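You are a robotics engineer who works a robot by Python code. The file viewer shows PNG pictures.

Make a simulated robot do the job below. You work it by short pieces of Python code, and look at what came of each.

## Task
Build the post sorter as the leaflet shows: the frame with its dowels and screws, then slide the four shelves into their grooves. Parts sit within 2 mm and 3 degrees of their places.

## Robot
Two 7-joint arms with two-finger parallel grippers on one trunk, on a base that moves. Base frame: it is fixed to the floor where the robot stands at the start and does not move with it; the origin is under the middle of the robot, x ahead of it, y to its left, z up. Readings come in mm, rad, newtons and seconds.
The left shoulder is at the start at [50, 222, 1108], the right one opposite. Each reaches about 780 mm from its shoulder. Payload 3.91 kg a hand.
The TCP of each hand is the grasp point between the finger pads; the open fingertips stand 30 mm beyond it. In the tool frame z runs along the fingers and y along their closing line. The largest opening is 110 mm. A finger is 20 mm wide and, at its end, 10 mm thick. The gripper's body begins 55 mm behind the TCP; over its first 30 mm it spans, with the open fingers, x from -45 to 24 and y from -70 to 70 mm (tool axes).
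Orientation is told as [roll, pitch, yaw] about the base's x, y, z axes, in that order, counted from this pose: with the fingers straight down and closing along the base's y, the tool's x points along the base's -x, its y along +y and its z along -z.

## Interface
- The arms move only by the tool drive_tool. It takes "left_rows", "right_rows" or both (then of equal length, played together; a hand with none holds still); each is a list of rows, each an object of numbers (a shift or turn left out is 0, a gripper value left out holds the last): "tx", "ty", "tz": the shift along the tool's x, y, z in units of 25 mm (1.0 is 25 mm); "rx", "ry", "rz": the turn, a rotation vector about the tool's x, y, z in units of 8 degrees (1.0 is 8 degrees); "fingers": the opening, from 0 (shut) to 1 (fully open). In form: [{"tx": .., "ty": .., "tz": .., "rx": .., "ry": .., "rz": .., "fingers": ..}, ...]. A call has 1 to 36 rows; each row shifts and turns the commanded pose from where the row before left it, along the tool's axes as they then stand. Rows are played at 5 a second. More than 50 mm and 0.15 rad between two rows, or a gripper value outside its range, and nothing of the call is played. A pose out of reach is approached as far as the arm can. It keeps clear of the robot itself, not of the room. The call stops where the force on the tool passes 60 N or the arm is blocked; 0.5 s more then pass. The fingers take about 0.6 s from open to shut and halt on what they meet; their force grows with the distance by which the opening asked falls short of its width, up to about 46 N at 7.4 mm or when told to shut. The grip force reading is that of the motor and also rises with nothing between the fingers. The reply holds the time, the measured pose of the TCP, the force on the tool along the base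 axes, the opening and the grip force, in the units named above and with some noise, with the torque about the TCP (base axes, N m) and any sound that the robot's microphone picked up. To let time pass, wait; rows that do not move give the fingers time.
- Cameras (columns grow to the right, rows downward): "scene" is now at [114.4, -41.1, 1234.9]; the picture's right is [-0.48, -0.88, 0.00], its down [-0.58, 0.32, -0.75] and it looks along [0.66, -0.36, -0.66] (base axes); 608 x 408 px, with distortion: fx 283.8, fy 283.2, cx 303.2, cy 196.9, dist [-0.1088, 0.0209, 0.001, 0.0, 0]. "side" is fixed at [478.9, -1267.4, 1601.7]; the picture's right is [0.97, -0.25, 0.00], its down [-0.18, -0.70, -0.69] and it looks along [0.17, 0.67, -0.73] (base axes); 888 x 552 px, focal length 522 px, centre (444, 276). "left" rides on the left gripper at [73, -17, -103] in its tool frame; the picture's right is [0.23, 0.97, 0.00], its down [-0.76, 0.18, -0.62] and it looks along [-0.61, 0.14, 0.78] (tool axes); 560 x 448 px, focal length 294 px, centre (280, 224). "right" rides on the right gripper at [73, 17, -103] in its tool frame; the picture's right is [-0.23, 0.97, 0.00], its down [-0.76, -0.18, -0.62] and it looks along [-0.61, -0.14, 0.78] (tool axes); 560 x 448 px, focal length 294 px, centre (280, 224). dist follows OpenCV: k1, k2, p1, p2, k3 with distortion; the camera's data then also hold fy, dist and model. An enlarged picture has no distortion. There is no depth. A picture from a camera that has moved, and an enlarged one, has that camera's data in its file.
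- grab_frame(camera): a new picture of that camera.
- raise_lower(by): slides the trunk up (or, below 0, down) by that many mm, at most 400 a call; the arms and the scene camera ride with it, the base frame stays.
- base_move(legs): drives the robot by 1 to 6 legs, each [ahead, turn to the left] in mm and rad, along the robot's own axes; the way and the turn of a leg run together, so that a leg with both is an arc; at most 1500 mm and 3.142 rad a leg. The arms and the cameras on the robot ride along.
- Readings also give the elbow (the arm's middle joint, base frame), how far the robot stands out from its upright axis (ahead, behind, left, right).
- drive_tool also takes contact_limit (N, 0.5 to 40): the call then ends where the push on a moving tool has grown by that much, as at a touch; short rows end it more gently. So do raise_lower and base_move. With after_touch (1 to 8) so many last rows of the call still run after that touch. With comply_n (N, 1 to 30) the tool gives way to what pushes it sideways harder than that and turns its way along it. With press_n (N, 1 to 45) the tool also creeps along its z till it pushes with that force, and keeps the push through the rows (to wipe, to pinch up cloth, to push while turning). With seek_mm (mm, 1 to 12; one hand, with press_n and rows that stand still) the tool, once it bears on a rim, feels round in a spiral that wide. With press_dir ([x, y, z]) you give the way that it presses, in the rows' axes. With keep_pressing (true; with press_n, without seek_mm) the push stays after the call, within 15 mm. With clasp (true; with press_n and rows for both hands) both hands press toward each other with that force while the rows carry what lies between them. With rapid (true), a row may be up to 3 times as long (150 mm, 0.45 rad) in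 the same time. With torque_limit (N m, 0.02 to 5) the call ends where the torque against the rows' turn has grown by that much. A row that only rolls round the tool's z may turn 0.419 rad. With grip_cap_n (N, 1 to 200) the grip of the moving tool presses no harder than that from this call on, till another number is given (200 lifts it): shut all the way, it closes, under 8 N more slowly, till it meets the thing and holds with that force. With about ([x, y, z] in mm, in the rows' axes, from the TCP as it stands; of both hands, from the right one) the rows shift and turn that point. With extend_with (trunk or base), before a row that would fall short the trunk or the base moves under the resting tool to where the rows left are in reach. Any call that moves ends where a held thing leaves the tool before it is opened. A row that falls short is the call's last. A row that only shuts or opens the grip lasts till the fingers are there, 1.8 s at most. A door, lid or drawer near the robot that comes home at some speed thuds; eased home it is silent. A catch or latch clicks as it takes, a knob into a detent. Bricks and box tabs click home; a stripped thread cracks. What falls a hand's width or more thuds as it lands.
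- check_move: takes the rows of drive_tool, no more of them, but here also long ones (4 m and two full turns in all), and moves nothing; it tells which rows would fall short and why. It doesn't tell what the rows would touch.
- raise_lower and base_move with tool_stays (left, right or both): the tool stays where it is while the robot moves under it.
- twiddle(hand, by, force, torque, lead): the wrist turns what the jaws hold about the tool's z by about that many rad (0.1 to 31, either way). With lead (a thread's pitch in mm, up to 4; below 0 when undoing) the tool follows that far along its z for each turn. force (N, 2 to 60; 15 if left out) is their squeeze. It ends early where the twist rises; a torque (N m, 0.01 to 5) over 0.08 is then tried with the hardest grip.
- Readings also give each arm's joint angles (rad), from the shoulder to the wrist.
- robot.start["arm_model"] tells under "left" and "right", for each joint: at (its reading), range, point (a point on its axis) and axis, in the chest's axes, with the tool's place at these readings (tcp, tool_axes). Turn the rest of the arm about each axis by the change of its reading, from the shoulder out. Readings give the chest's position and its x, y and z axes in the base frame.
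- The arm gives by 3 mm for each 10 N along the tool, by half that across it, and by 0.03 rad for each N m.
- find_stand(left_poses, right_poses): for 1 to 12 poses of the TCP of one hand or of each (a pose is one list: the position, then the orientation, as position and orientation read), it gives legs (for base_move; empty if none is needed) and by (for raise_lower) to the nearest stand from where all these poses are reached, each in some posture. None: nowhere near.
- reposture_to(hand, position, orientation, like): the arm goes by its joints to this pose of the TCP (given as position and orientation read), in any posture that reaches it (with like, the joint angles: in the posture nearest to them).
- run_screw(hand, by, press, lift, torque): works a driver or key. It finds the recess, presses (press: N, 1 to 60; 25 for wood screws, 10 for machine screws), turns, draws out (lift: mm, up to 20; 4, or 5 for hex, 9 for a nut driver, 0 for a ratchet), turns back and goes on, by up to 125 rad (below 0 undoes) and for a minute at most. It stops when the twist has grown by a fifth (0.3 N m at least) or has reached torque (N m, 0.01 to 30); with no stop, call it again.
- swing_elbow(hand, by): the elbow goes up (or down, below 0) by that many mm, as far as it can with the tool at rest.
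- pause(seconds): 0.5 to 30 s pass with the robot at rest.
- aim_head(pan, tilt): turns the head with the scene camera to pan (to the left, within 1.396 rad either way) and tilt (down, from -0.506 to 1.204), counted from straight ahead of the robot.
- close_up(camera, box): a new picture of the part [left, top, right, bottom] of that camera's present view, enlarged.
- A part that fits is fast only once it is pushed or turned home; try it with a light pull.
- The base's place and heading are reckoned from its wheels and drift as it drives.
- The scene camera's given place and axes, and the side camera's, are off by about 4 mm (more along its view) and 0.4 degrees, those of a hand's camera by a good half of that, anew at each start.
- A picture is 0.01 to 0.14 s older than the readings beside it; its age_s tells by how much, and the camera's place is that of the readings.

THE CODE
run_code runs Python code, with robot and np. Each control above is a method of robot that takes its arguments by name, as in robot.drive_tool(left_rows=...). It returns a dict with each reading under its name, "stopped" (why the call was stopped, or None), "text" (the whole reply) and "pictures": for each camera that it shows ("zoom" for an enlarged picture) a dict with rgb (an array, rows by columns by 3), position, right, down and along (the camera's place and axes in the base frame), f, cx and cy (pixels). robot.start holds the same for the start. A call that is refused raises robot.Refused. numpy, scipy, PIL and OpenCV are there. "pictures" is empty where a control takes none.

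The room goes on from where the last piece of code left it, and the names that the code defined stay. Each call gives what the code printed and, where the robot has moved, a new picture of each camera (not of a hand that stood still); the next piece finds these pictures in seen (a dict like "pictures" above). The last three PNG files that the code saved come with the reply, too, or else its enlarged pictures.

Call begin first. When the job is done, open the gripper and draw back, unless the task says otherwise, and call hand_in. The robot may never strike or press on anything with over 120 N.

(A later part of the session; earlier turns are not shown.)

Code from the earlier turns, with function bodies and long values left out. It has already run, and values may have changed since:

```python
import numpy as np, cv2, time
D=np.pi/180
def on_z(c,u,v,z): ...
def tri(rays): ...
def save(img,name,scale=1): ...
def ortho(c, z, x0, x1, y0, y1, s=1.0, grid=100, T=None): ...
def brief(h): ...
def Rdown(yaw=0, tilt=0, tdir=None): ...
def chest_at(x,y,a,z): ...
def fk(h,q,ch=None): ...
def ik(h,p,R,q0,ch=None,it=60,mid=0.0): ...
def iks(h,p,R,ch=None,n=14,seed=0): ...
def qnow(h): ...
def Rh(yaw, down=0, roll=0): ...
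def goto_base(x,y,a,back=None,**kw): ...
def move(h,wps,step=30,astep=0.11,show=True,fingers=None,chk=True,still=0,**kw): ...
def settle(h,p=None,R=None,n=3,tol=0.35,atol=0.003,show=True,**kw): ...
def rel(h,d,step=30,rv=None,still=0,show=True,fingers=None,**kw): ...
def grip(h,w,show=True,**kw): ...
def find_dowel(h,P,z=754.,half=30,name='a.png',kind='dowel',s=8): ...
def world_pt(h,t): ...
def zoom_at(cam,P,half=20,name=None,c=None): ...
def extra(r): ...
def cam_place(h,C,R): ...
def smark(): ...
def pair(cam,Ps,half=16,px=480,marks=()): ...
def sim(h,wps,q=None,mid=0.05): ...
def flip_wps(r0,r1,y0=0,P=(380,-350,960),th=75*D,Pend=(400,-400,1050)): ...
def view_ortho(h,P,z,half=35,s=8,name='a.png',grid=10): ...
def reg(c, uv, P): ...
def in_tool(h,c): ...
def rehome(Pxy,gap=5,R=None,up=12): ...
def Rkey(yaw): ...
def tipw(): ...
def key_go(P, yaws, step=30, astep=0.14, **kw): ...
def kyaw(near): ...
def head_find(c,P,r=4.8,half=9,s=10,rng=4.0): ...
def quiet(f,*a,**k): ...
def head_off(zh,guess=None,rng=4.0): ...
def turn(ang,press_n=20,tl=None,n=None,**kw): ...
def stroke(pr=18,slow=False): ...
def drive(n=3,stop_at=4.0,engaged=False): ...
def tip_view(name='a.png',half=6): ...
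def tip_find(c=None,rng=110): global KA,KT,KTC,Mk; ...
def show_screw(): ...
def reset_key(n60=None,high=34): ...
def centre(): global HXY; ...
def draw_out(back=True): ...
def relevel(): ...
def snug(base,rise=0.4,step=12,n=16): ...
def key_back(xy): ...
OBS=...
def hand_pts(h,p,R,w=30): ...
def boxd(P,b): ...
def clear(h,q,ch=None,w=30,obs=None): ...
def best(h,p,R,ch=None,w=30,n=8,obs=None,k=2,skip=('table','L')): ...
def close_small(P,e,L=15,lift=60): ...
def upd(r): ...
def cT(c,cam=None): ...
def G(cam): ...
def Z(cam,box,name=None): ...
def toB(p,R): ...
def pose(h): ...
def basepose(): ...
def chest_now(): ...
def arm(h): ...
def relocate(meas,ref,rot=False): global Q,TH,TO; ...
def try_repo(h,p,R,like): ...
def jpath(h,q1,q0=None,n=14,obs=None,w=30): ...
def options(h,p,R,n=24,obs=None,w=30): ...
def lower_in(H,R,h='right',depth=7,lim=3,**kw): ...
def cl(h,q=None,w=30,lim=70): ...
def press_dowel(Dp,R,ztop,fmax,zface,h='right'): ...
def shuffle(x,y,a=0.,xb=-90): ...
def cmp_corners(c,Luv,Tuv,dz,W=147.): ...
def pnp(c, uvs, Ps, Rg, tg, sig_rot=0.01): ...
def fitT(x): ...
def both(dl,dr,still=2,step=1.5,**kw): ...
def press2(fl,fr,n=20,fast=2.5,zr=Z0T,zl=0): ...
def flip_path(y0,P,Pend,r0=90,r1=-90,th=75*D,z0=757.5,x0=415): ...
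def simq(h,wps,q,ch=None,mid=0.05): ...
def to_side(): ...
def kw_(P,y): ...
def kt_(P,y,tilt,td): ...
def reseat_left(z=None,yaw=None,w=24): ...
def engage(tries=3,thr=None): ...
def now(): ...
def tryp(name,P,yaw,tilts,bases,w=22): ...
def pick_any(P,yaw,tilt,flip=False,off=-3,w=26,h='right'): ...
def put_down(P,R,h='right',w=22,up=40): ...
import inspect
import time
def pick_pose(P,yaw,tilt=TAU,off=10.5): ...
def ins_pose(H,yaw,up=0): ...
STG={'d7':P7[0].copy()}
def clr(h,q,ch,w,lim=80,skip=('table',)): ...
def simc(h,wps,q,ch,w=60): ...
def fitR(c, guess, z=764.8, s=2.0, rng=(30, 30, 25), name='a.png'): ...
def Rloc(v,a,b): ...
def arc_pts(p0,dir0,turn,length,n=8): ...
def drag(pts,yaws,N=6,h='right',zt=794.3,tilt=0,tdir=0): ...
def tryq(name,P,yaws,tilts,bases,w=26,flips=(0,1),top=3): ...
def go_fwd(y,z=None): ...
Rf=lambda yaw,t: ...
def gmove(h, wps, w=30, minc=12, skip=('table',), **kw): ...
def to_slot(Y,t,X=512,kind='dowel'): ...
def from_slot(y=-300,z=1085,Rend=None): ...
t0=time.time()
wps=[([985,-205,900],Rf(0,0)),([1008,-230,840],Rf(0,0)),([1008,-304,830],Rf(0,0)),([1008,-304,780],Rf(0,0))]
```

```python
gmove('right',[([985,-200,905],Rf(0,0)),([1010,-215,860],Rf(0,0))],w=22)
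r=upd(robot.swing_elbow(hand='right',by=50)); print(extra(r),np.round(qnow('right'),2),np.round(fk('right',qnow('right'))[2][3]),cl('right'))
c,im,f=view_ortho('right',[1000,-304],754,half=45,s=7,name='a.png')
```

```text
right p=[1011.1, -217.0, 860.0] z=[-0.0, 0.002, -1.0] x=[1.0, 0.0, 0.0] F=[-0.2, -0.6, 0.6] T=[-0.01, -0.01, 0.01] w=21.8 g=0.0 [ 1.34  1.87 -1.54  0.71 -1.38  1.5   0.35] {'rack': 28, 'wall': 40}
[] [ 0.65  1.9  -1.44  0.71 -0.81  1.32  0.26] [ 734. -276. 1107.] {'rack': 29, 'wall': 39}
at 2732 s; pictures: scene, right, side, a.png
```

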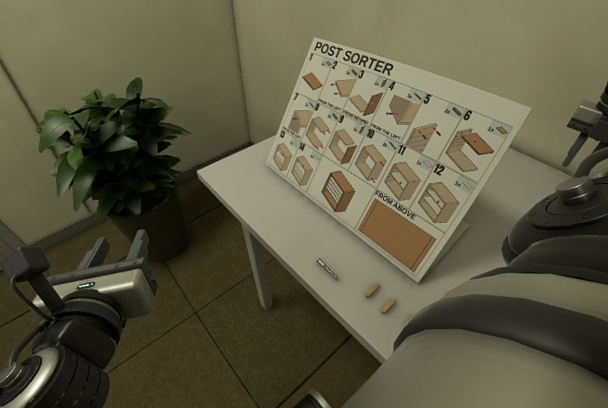

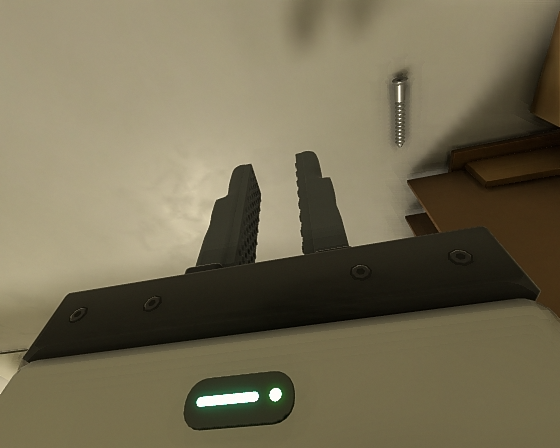

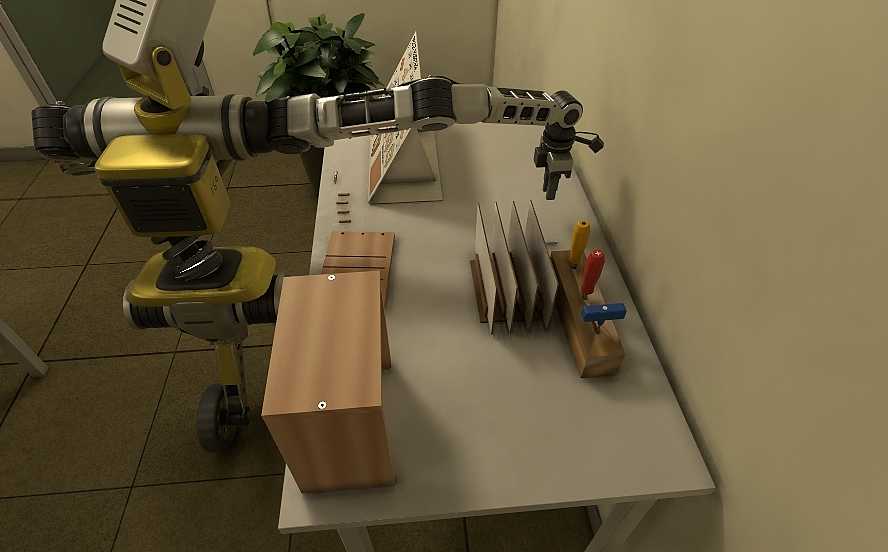

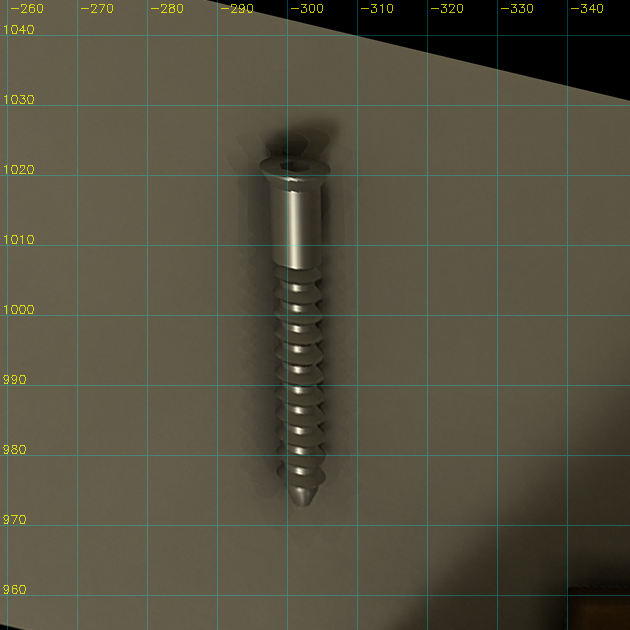

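```python
R_=Rf(1.3,0)
gmove('right',[([1007,-260,835],R_),([1007,-301.3,815],R_)],w=22,step=12)
settle('right',[1007,-301.3,789],R_,n=2,tol=1.2,atol=0.01); print(cl('right',w=22))
r=quiet(rel,'right',[0,0,-12],step=1.2,contact_limit=1.5); print(brief('right'),cl('right',w=22))
grip('right',0); rel('right',[0,0,45],step=10); zoom_at('right',world_pt('right',[0,0,27]),35,name='b.png')
```

```text
right p=[1007.5, -301.4, 815.0] z=[0.002, -0.002, -1.0] x=[1.0, 0.022, 0.002] F=[-0.1, -0.7, 1.0] T=[-0.01, 0.05, 0.0] w=21.8 g=0.0 [ 0.93  1.9  -1.95  0.64 -0.6   1.23  0.02] {'rack': 20, 'wall': 40, 'block': 59, 'drv': 54, 'rackb': 35}
settled 1 err [-1.24 -1.06 -0.5 ] 0.0079
{'table': 8, 'rack': 14, 'wall': 41, 'block': 39, 'drv': 56, 'rackb': 34}
right p=[1007.2, -300.0, 780.0] z=[0.002, -0.002, -1.0] x=[1.0, 0.03, 0.002] F=[0.5, -0.0, 0.8] T=[0.06, -0.01, 0.01] w=21.8 g=0.1 {'table': -1, 'rack': 13, 'wall': 41, 'block': 34, 'drv': 55, 'rackb': 32}
right p=[1007.2, -300.2, 780.3] z=[0.002, -0.004, -1.0] x=[1.0, 0.03, 0.002] F=[-0.4, -0.5, 0.1] T=[-0.01, -0.02, -0.02] w=5.5 g=46.0
right p=[1006.8, -299.9, 824.2] z=[0.0, -0.002, -1.0] x=[1.0, 0.03, 0.0] F=[-0.3, 0.0, -0.3] T=[-0.02, 0.02, 0.0] w=5.5 g=45.8
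at 2742 s; pictures: scene, right, side, b.png
```

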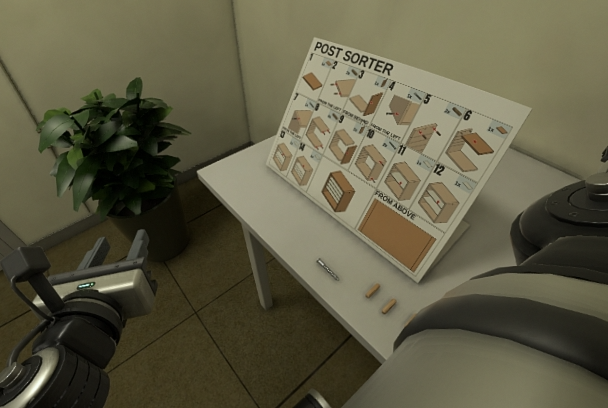

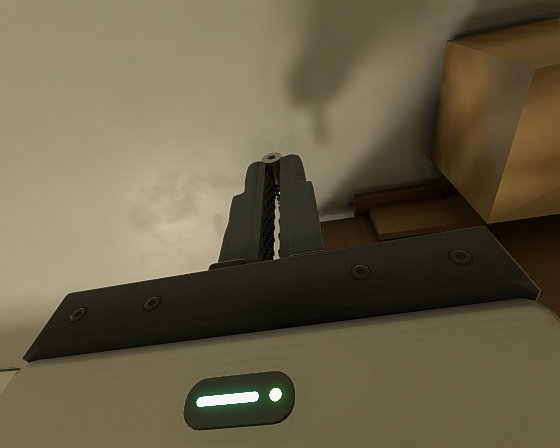

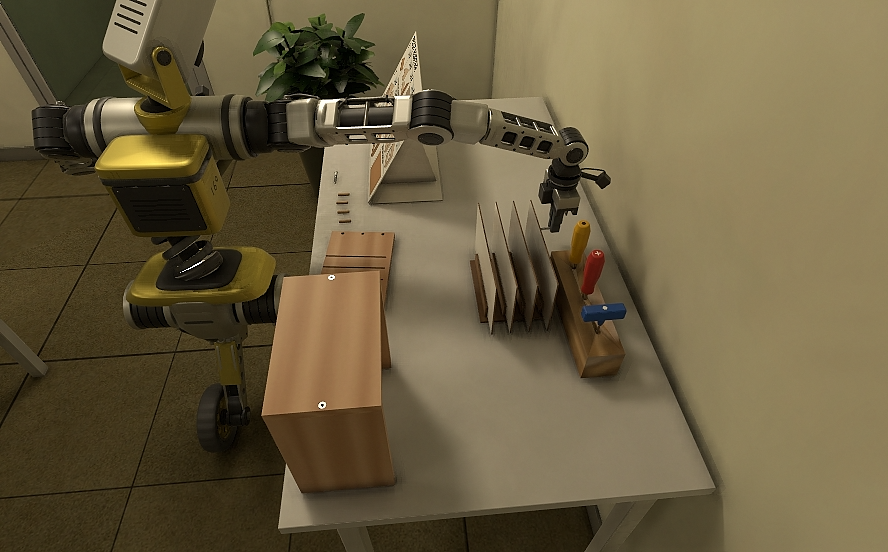

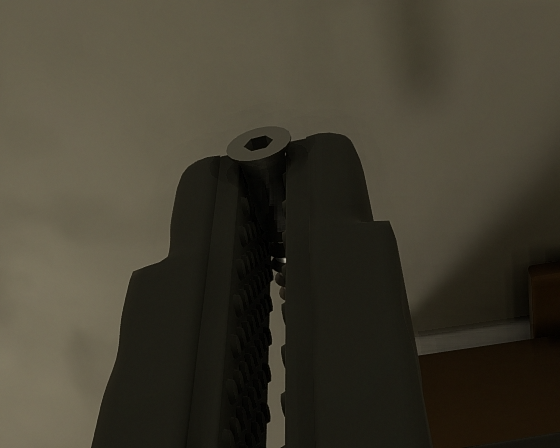

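```python
gmove('right',[([1007,-215,850],Rf(0,0)),([985,-200,905],Rf(0,0)),([890,-202,965],Rf(0,5))],w=10)
go_fwd(-485,1200)
gmove('right',[([780,-330,1020],Rdown(250*D)),([680,-270,950],Rdown(330*D)),([590,-200,860],Rdown(0))],w=10,astep=0.14)
put_down([585,-192],Rdown(0),up=55,w=20)
c,im,f=view_ortho('right',[590,-192],754,half=45,s=7,name='a.png')
```

```text
right p=[887.6, -202.1, 962.5] z=[0.079, 0.002, -0.997] x=[0.997, -0.001, 0.079] F=[0.6, 0.1, -0.5] T=[-0.0, 0.02, 0.02] w=5.5 g=45.6 [ 0.56  2.5  -1.28  1.58 -0.83  1.15  0.61] {}
base [ 211.92 -490.16    1.53] chest 1200.0 [ 876. -436. 1119.] {}
right p=[591.2, -198.2, 859.8] z=[0.002, 0.001, -1.0] x=[-1.0, 0.002, -0.002] F=[0.6, 0.2, 0.1] T=[-0.01, 0.02, 0.01] w=5.5 g=46.2 [ 0.52  1.46 -1.    2.08 -1.92  1.21 -0.95] {'leaf': 27}
right p=[582.9, -194.0, 837.1] z=[0.001, 0.005, -1.0] x=[-1.0, 0.004, -0.001] F=[-0.9, -0.4, -0.2] T=[-0.01, 0.02, -0.01] w=20.4 g=0.1
at 2763 s; pictures: scene, right, left, side, a.png
```

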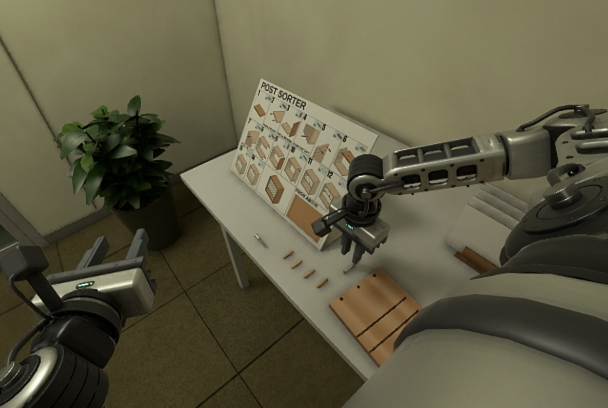

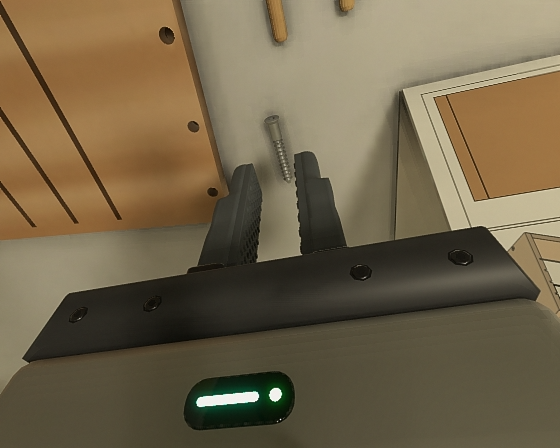

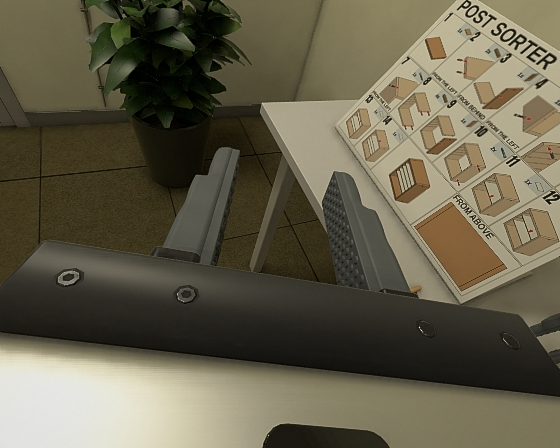

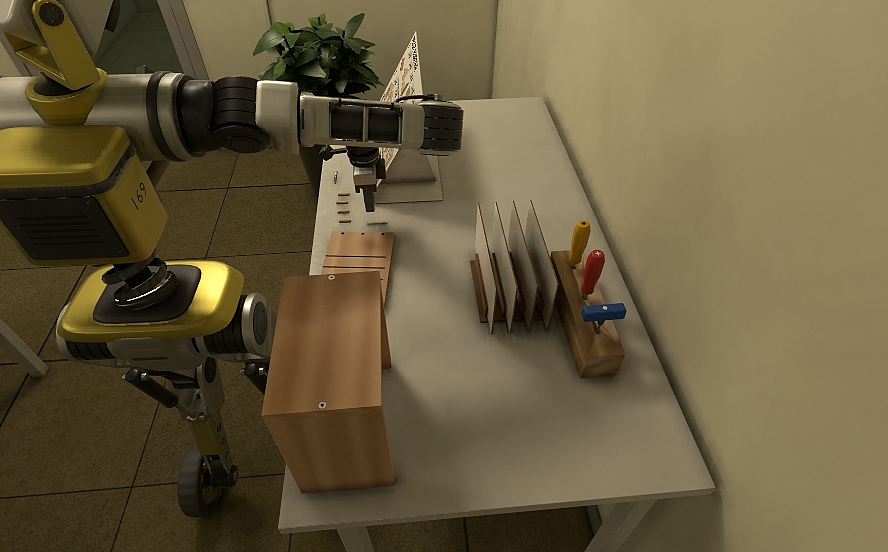

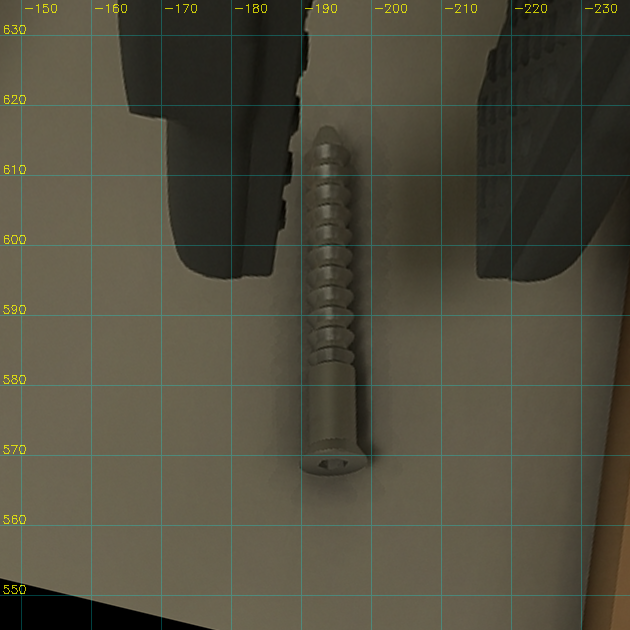

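```python
STG['s4']=np.array([592.5,-194.2,754])
gmove('right',[([570,-210,930],Rdown(0))],w=20)
go_fwd(-490,1237)
t0=time.time()
Y0=-730
for b in ((0,-450,0,1160),(-30,-450,0,1200)):
    ch=chest_at(b[0],b[1],b[2]*D,b[3]); print(b)
    w=flip_path(Y0,[500,Y0,990],[500,Y0,996],r0=90,r1=270)[::-1]
    for q in iks('right',np.array(w[0][0],float),w[0][1],ch,n=16):
        e,mg,qs=simq('right',[(np.array(p,float),R) for p,R in w[1:]],q,ch); print('  ',np.round(q,2).tolist(),e,mg,qs[-1].tolist(),len(qs))
print(time.time()-t0)
```

```text
right p=[572.2, -209.6, 928.2] z=[0.006, -0.007, -1.0] x=[-1.0, -0.003, -0.006] F=[-1.4, -0.3, -0.3] T=[-0.01, -0.0, -0.01] w=20.4 g=0.0 [ 0.64  1.54 -0.94  2.24 -1.78  1.36 -0.9 ] {'leaf': 69}
base [ 211.98 -489.94    1.53] chest 1238.0 [ 571. -208.  966.] {}
(0, -450, 0, 1160)
   [1.41, 1.2, -2.03, 2.15, -0.66, -1.12, -2.62] 134.8 0.0 [2.58, 0.99, -2.57, 2.2, 0.82, -0.73, -3.0] 2
   [-0.07, 0.25, 0.07, 2.15, 0.11, -0.52, 1.73] 0.0 0.22 [0.41, 0.9, -1.57, 1.57, -1.31, -1.25, 0.86] 10
   [0.75, 1.22, -1.27, 2.16, 2.47, 0.98, 0.3] 541.0 0.0 [2.65, 1.14, -2.57, 2.51, 2.86, 1.07, 0.08] 2
   [0.02, -0.19, 0.33, 2.15, -2.6, 0.68, -2.2] 42.8 0.0 [1.93, 0.96, -2.0, 1.76, -1.58, 1.21, -3.0] 6
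   [-1.1, 2.41, 0.23, 2.15, -0.5, -1.45, -2.11] 172.7 0.0 [-0.8, 2.45, 0.49, 1.75, -1.22, 0.83, -0.87] 3
   [-1.12, 2.36, 0.27, 2.15, 2.62, 1.43, 0.99] 85.8 0.0 [-0.43, 2.57, -0.08, 2.2, 2.86, 0.44, 1.39] 2
(-30, -450, 0, 1200)
   [-0.02, 0.36, -0.06, 1.96, -0.17, -0.38, 2.08] 0.0 0.32 [0.35, 0.75, -1.43, 1.3, -1.41, -1.14, 0.97] 10
   [-0.01, 0.17, 0.08, 1.96, 0.21, -0.38, 1.54] 0.0 0.25 [0.34, 0.75, -1.41, 1.3, -1.42, -1.13, 0.97] 10
   [0.49, 1.06, -1.0, 1.96, 2.37, 0.83, 0.27] 495.9 0.0 [2.52, 0.97, -2.57, 2.37, 2.86, 0.9, 0.3] 2
   [1.29, 1.09, -1.98, 1.96, -0.72, -1.1, -2.53] 53.3 0.0 [2.34, 0.92, -2.57, 2.07, 0.65, -0.7, -3.0] 2
   [0.05, -0.15, 0.31, 1.96, -2.51, 0.53, -2.29] 55.8 0.0 [1.86, 0.87, -2.07, 1.61, -1.57, 1.09, -3.0] 6
3.8247756958007812
at 2765 s; pictures: scene, right, left, side
```

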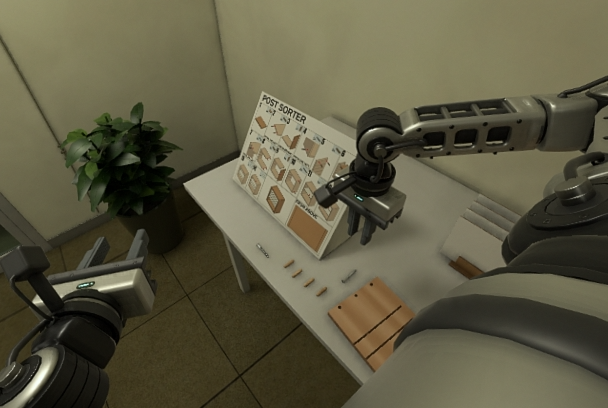

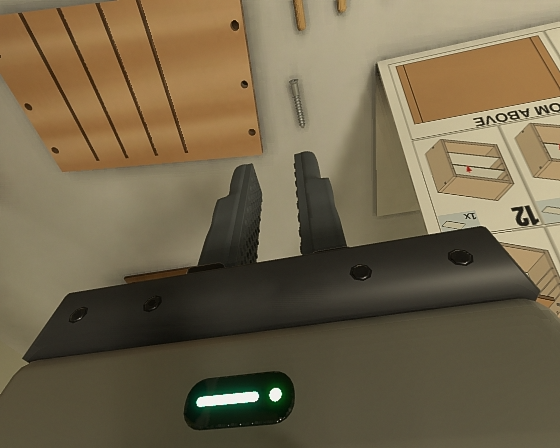

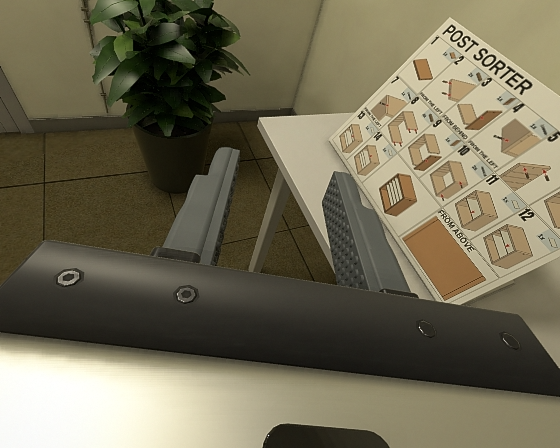

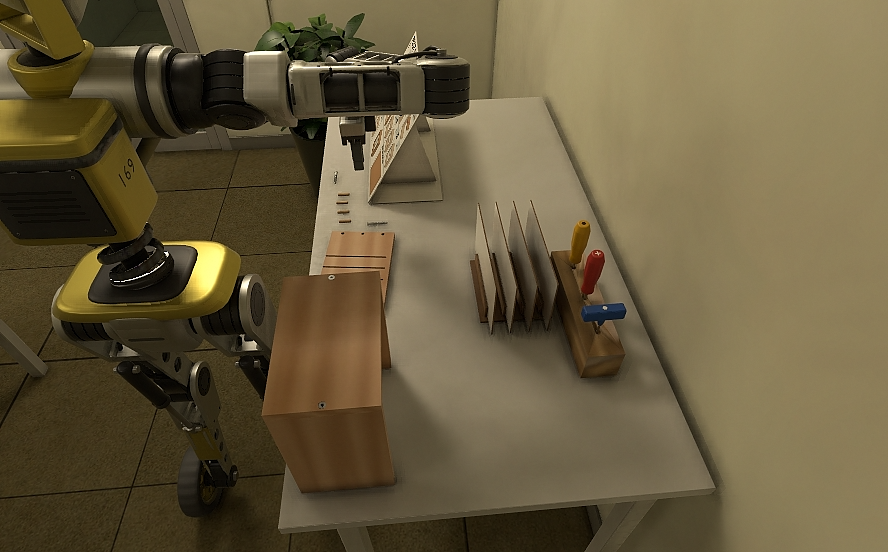

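```python
gmove('right',[([560,-170,1110],Rdown(0))],w=20)
c=seen['scene']; c=G('scene')
print('pot base',on_z(c,148,252,0) if True else None)
cs=G('side')
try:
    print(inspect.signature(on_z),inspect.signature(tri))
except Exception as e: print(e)
r=robot.pause(seconds=0.5); print({k:v for k,v in r.items() if 'stand' in k or 'extent' in k or 'out' in k}); print(r['text'][-700:])
```

```text
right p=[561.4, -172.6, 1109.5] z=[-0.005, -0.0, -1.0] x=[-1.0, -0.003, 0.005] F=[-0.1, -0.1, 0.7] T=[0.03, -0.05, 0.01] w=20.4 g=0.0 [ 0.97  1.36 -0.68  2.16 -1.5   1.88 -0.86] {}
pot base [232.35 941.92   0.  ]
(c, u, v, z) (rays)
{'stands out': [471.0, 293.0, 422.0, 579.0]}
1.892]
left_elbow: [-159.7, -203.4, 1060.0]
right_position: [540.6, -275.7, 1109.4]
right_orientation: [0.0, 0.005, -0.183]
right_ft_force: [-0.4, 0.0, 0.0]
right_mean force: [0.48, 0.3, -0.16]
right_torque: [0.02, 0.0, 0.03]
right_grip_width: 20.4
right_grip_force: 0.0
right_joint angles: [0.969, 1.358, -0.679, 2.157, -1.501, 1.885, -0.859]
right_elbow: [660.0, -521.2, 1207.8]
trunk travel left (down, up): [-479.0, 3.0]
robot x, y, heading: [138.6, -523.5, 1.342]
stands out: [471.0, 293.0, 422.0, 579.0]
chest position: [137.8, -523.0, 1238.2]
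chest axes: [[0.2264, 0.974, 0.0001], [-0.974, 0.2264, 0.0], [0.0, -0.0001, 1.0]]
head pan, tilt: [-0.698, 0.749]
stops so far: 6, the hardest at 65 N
at 2767 s; pictures: scene, right, side
```

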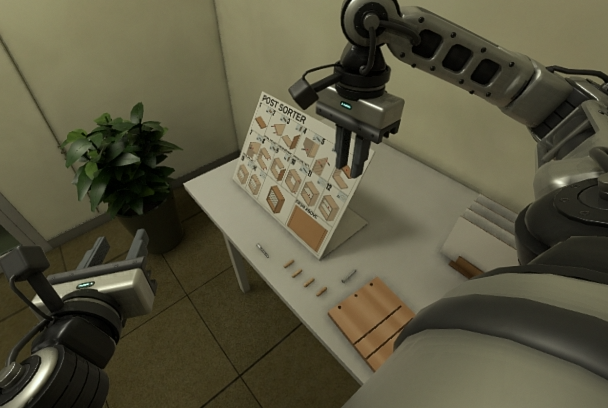

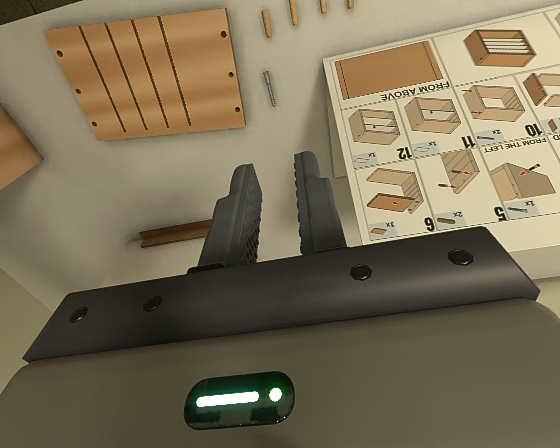

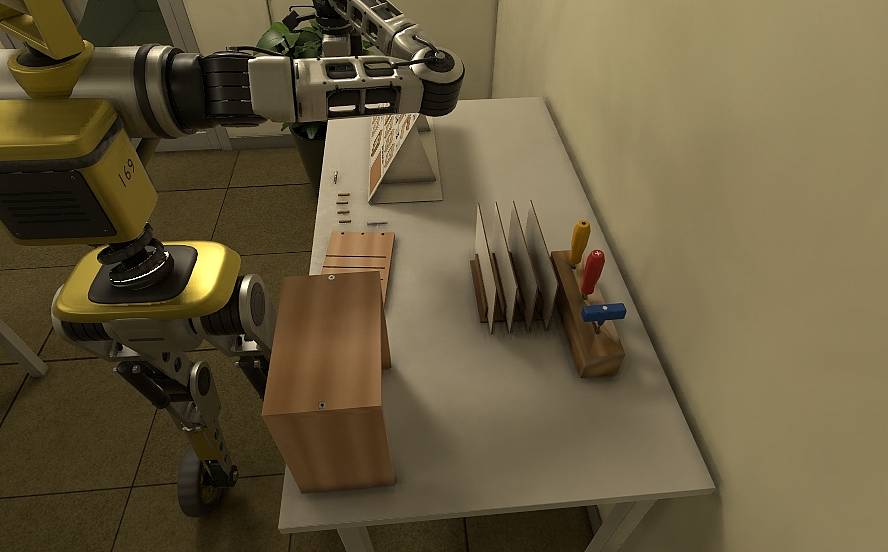

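```python
r=upd(robot.base_move(legs=[[200,0.1],[300,0.4],[150,0]])); print(r['stopped'],np.round(basepose(),3))
if not r['stopped']:
    r=goto_base(-40,-450,0.,back=True)
    r=upd(robot.aim_head(pan=-0.2,tilt=0.75))
    for h in ('left','right'): print(brief(h),np.round(qnow(h),2))
```

```text
None [ 69.89 138.22   2.02]
legs [[0.0, -0.635], [-598.392, 0.0], [0.0, -1.386]]
stopped None base [ -28.09 -449.74    0.04]
left p=[399.7, -429.7, 1055.8] z=[0.897, -0.359, -0.258] x=[0.24, -0.095, 0.966] F=[-0.4, 0.4, -1.2] T=[0.03, -0.05, -0.06] w=44.8 g=0.0 [ 0.81  0.55 -1.38  2.25 -0.29 -1.23 -1.89]
right p=[317.8, -770.5, 1109.4] z=[-0.002, 0.006, -1.0] x=[-0.085, 0.996, 0.006] F=[1.0, -0.5, 0.0] T=[0.06, 0.01, 0.01] w=20.4 g=0.1 [ 0.97  1.36 -0.68  2.16 -1.5   1.88 -0.86]
at 2781 s; pictures: scene, right, left, side
```

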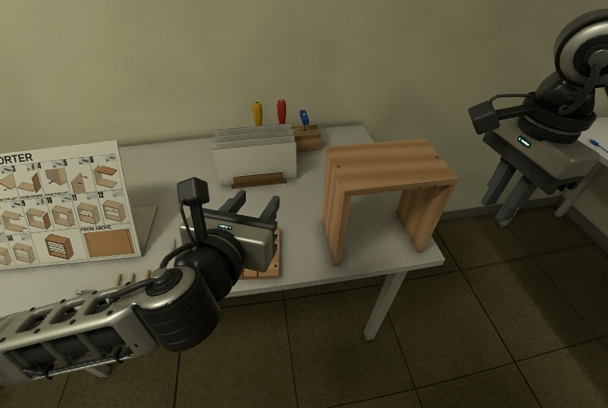

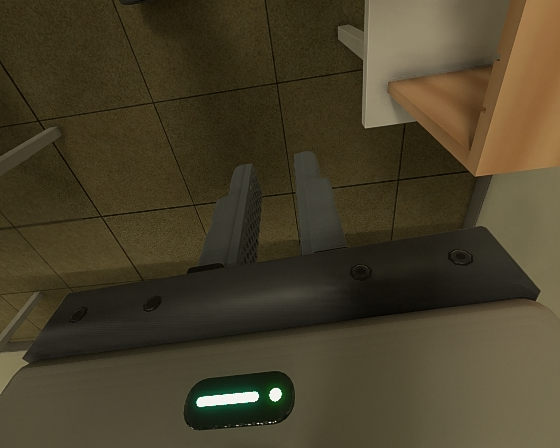

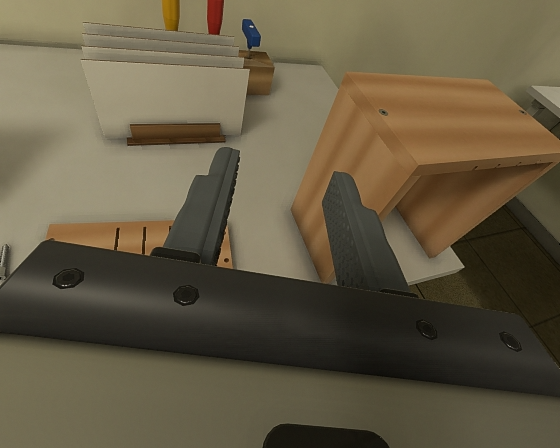

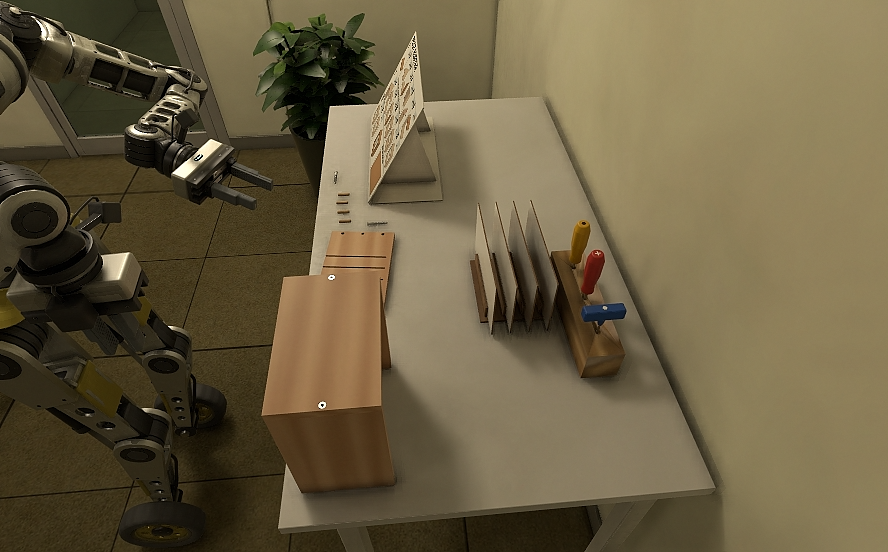

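```python
move('left',[([380,-190,1060],Rh(-5*D,15*D))]); print(np.round(qnow('left'),2))
c=G('scene'); save(ortho(c,750,420,680,-930,-50,1.2,50),'a.png')
c=G('right'); save(ortho(c,750,420,560,-930,-780,5,10),'b.png')
save(ortho(G('scene'),1003.3,440,660,-880,-580,3,20),'c.png')
```

```text
left p=[380.2, -189.9, 1058.7] z=[0.963, -0.084, -0.258] x=[0.257, -0.025, 0.966] F=[-0.3, -0.9, -0.8] T=[0.02, -0.01, -0.01] w=44.8 g=0.1
[ 0.63  1.36 -1.22  2.47 -0.39 -0.97 -1.5 ]
at 2783 s; pictures: scene, left, side, a.png, b.png, c.png
```

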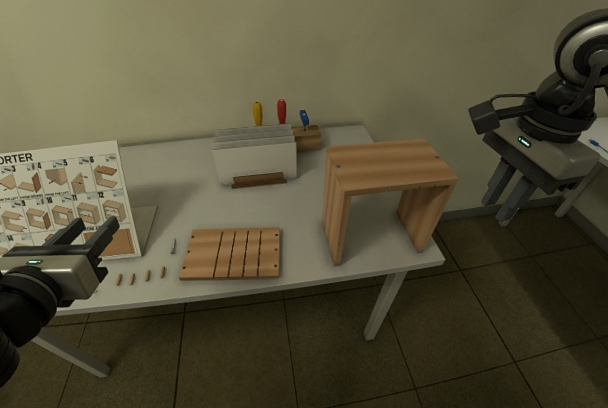

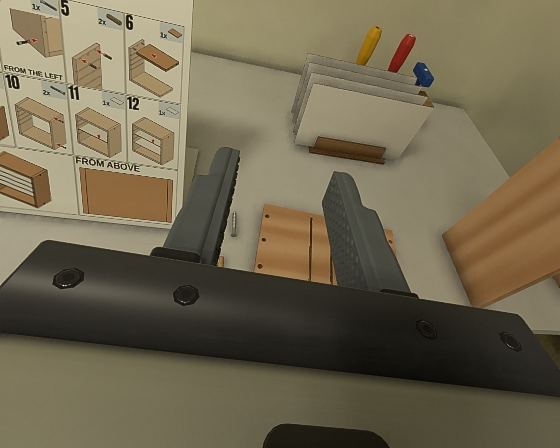

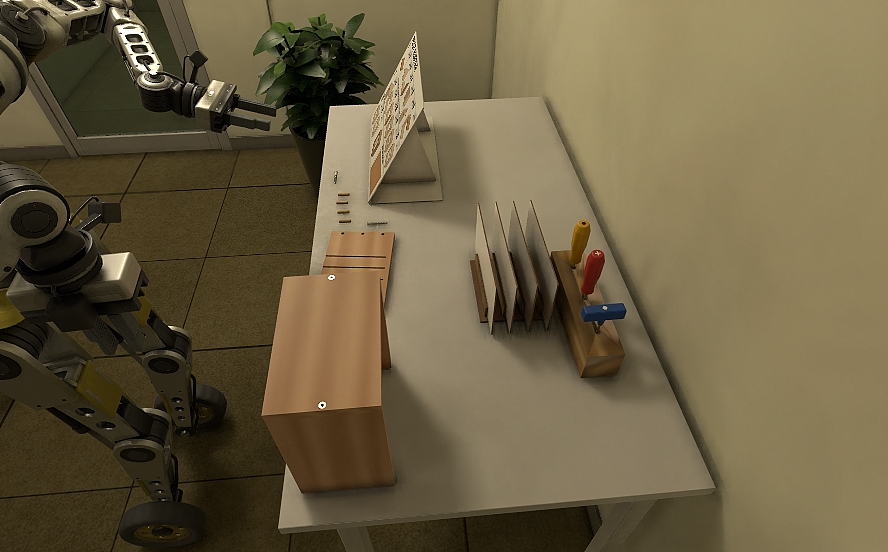

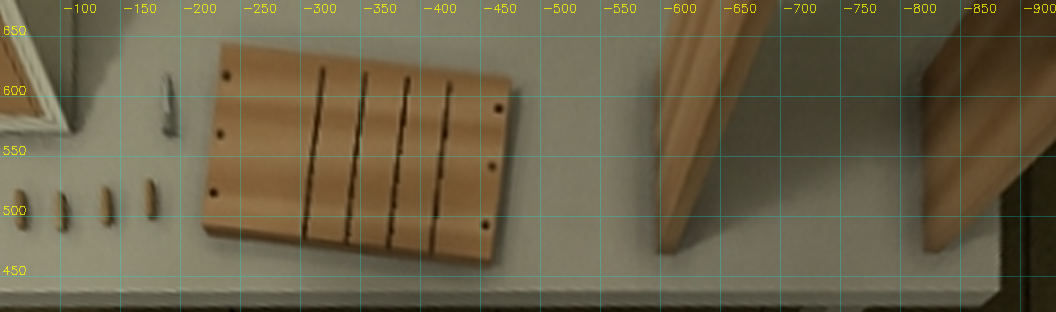

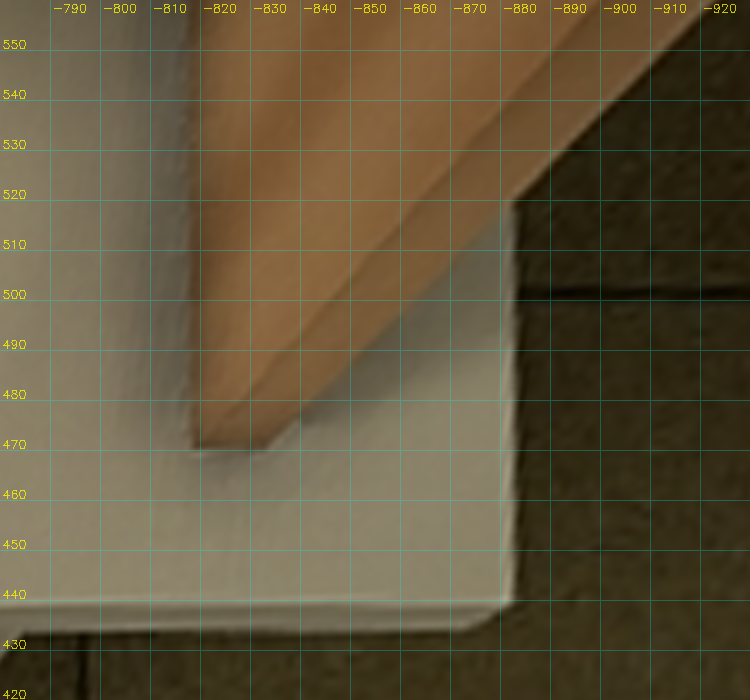

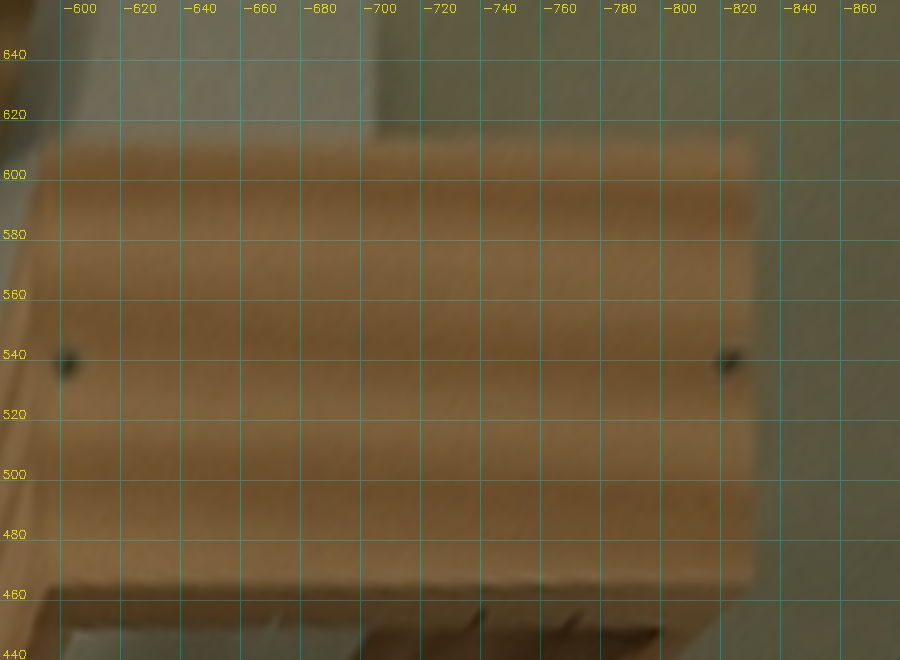

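```python
relocate([[441,-882.5]],[[449,-886]])
OBS['U']=([474,-840,750],[627,-598,1004])
r=upd(robot.raise_lower(by=-38)); print(chest_now()[0])
RU=Rh(0,0,270*D)
qs=options('right',np.array([380,-730,1030.]),Rh(0,20*D,270*D),n=20)
print(np.round(qnow('right'),2))
```

```text
angle 0.0
shift [ 8.  -3.5] TO [-13.   -4.6   0. ] base [ -20.09 -453.24    0.04]
[ -20.31 -450.43 1200.4 ]
[ 0.96  1.35 -0.66  2.16 -1.5   1.88 -0.86]
at 2785 s; pictures: scene, right, left, side
```

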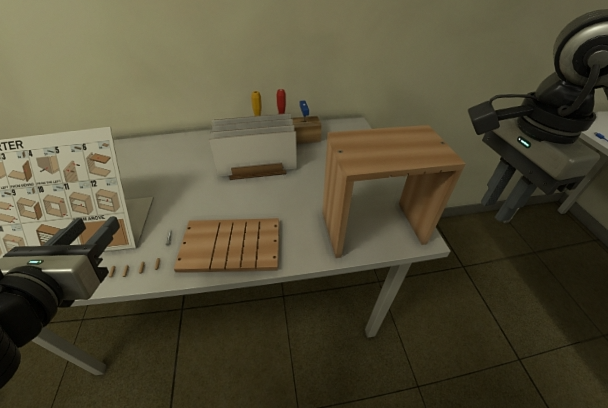

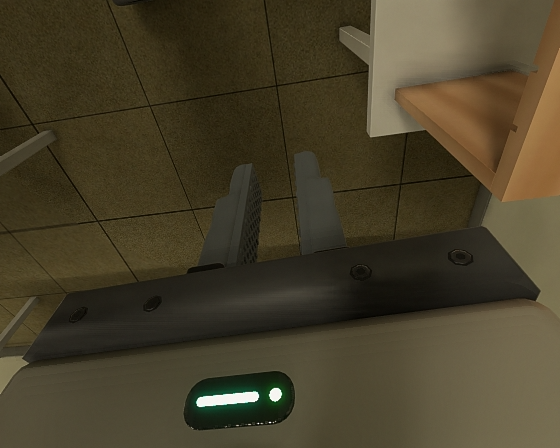

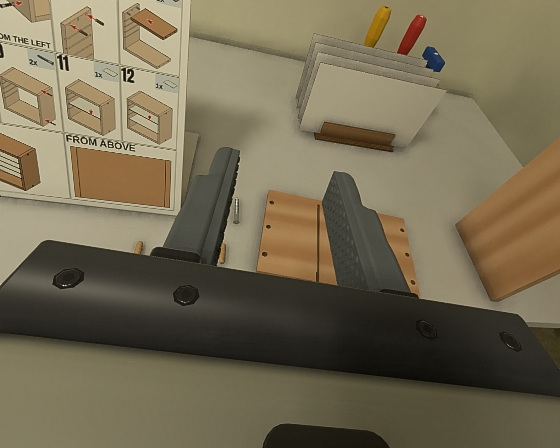

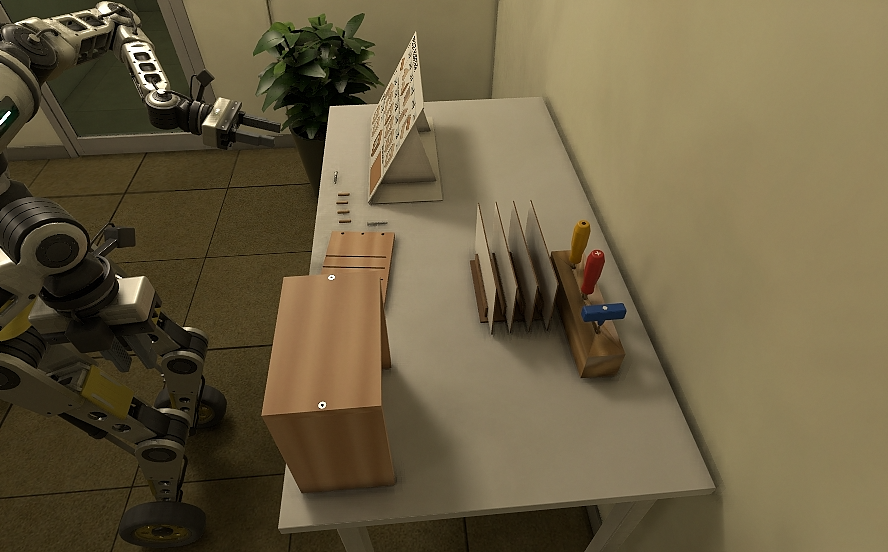

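```python
r=upd(robot.base_move(legs=[[-120,0],[0,-0.04]])); print(np.round(basepose(),3))
def jplan(h,qlist,w=30,n=10):
    q0=qnow(h); out={}
    for q1 in qlist:
        q1=np.array(q1,float); ps=np.array([fk(h,q0+(q1-q0)*t)[0] for t in np.linspace(0,1,n)]); print(np.round(q1,2),'tcp',ps[-1].round(),'box',ps.min(0).round(),ps.max(0).round(),jpath(h,q1,q0=q0,w=w)); q0=q1
def jgo(h,qlist,dq=0.9):
    for q1 in qlist:
        q0=qnow(h); q1=np.array(q1,float); n=max(1,int(np.ceil(np.abs(q1-q0)[:6].max()/dq)),int(np.ceil(abs(q1[6]-q0[6])/2)))
        for i in range(1,n+1):
            q=q0+(q1-q0)*i/n; p,R=fk(h,q)[:2]; pb,ob=toB(p,R)
            r=upd(robot.reposture_to(hand=h,position=pb,orientation=ob,like=[float(v) for v in q]))
            if r['stopped']: print('STOP',r['stopped']); raise RuntimeError
            if np.abs(qnow(h)-q).max()>0.8: print('off plan',np.round(q,2),np.round(qnow(h),2))
    print(brief(h),np.round(qnow(h),2))
q1,e=ik('right',np.array([370,-720,1000.]),RU,np.array([-0.02,0.36,-0.06,1.96,-0.17,-0.38,2.08]),it=60,mid=0.0); print(q1.round(2),e)
jplan('right',[[0.4,0.7,-0.3,2.1,-0.8,0.6,0.5],q1]); Q1=q1
```

```text
[-141.25 -454.46    0.01]
[-0.08  0.32 -0.05  2.04 -0.21 -0.4   2.08] 0.005959627468405751
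[ 0.4  0.7 -0.3  2.1 -0.8  0.6  0.5] tcp [ 274. -552. 1205.] box [ 193. -790. 1064.] [ 274. -542. 1205.] ({}, 78, -8)
[-0.08  0.32 -0.05  2.04 -0.21 -0.4   2.08] tcp [ 370. -720. 1000.] box [ 274. -720. 1000.] [ 376. -552. 1209.] ({'U': 66}, 62, 0)
at 2786 s; pictures: scene, right, left, side
```

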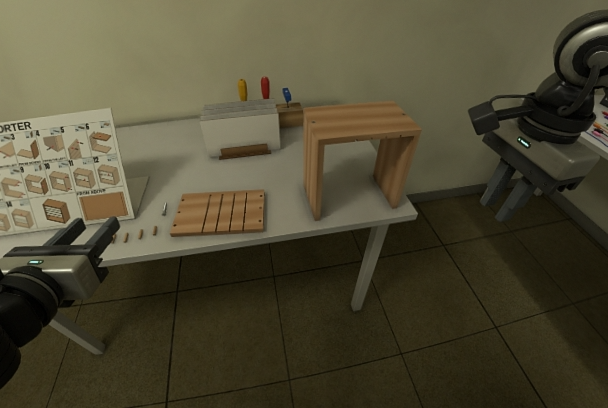

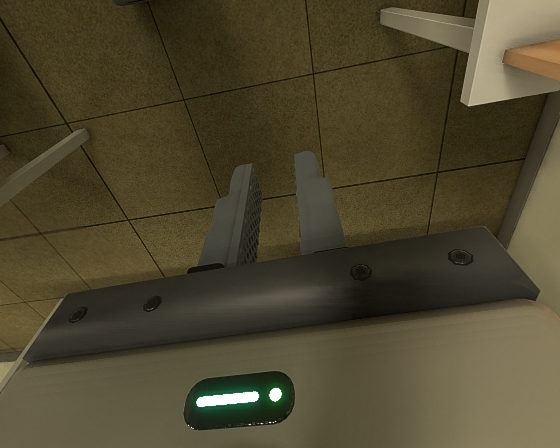

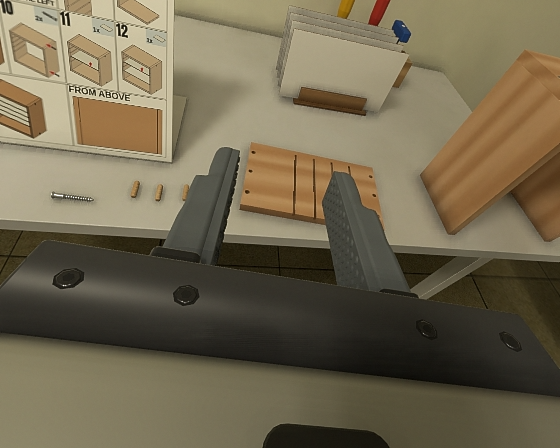

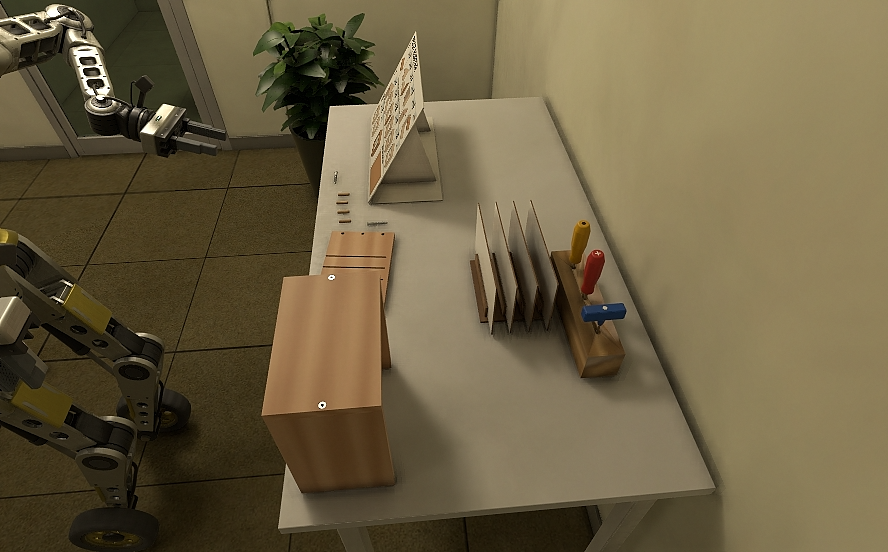

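```python
jgo('right',[[0.4,0.7,-0.3,2.1,-0.8,0.6,0.5],Q1])
move('right',[([335,-720,996],RU)],fingers=50/110)
r=upd(robot.base_move(legs=[[90,0]])); print(r['stopped'],np.round(basepose(),3),brief('right'),np.round(qnow('right'),2))
```

```text
Traceback (most recent call last):
  File "code284", line 1, in <module>
    jgo('right',[[0.4,0.7,-0.3,2.1,-0.8,0.6,0.5],Q1])
    ~~~^^^^^^^^^^^^^^^^^^^^^^^^^^^^^^^^^^^^^^^^^^^^^^
  File "code283", line 11, in jgo
    r=upd(robot.reposture_to(hand=h,position=pb,orientation=ob,like=[float(v) for v in q]))
          ~~~~~~~~~~~~~~~~~~^^^^^^^^^^^^^^^^^^^^^^^^^^^^^^^^^^^^^^^^^^^^^^^^^^^^^^^^^^^^^^
Refused: it found no way there; nothing moved
at 2788 s; pictures: scene, right, side
```

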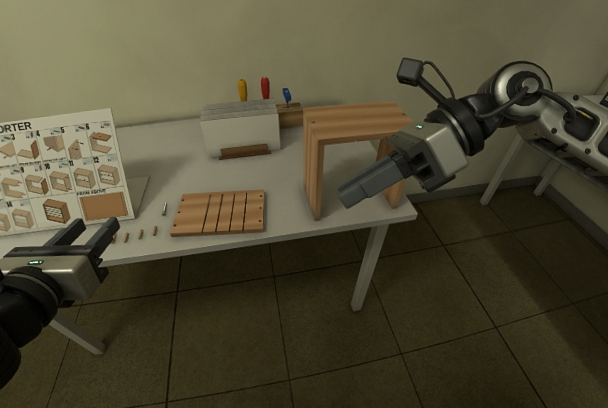

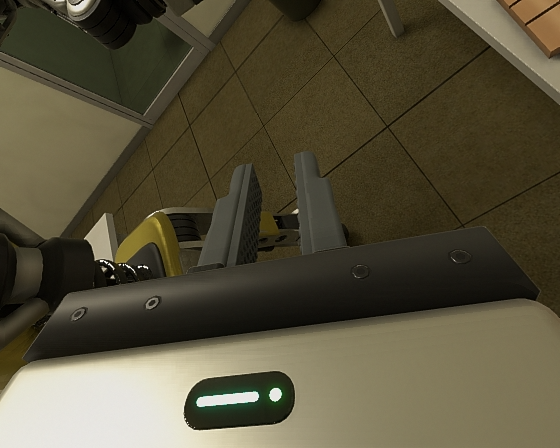

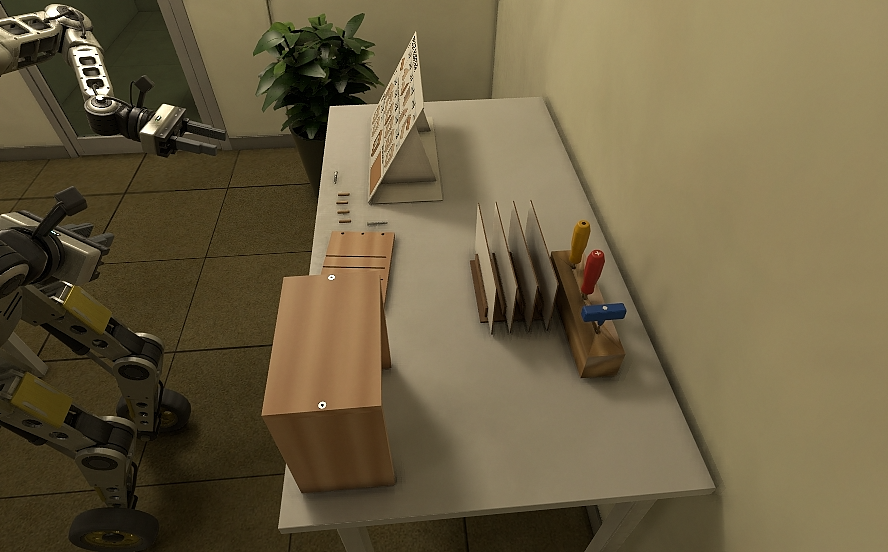

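```python
print(brief('right'),np.round(qnow('right'),2))
def jtry(h,q):
    p,R=fk(h,np.array(q,float))[:2]; pb,ob=toB(p,R)
    try:
        r=upd(robot.reposture_to(hand=h,position=pb,orientation=ob,like=[float(v) for v in q])); print('ok',np.round(qnow(h),2),r['stopped']); return True
    except robot.Refused as e: print('refused',np.round(q,2),p.round(),e); return False
q0=qnow('right')
for t in (0.2,0.4,0.6,0.8,1.0):
    q=q0+(Q1-q0)*t; print(t,fk('right',q)[0].round(),clr('right',q,None,30,lim=120,skip=()))
```

```text
right p=[219.7, -590.4, 1099.6] z=[-0.005, 0.84, -0.542] x=[0.515, 0.467, 0.719] F=[-0.3, -0.6, 0.4] T=[0.0, -0.01, 0.03] w=20.4 g=0.2 [ 0.87  1.15 -0.75  2.13 -1.04  1.1  -0.26]
0.2 [ 240. -540. 1149.] {}
0.4 [ 280. -541. 1188.] {}
0.6 [ 333. -586. 1185.] {}
0.8 [ 373. -655. 1120.] {}
1.0 [ 370. -720. 1001.] {'U': 74}
at 2788 s; pictures: none, as the robot has not moved
```

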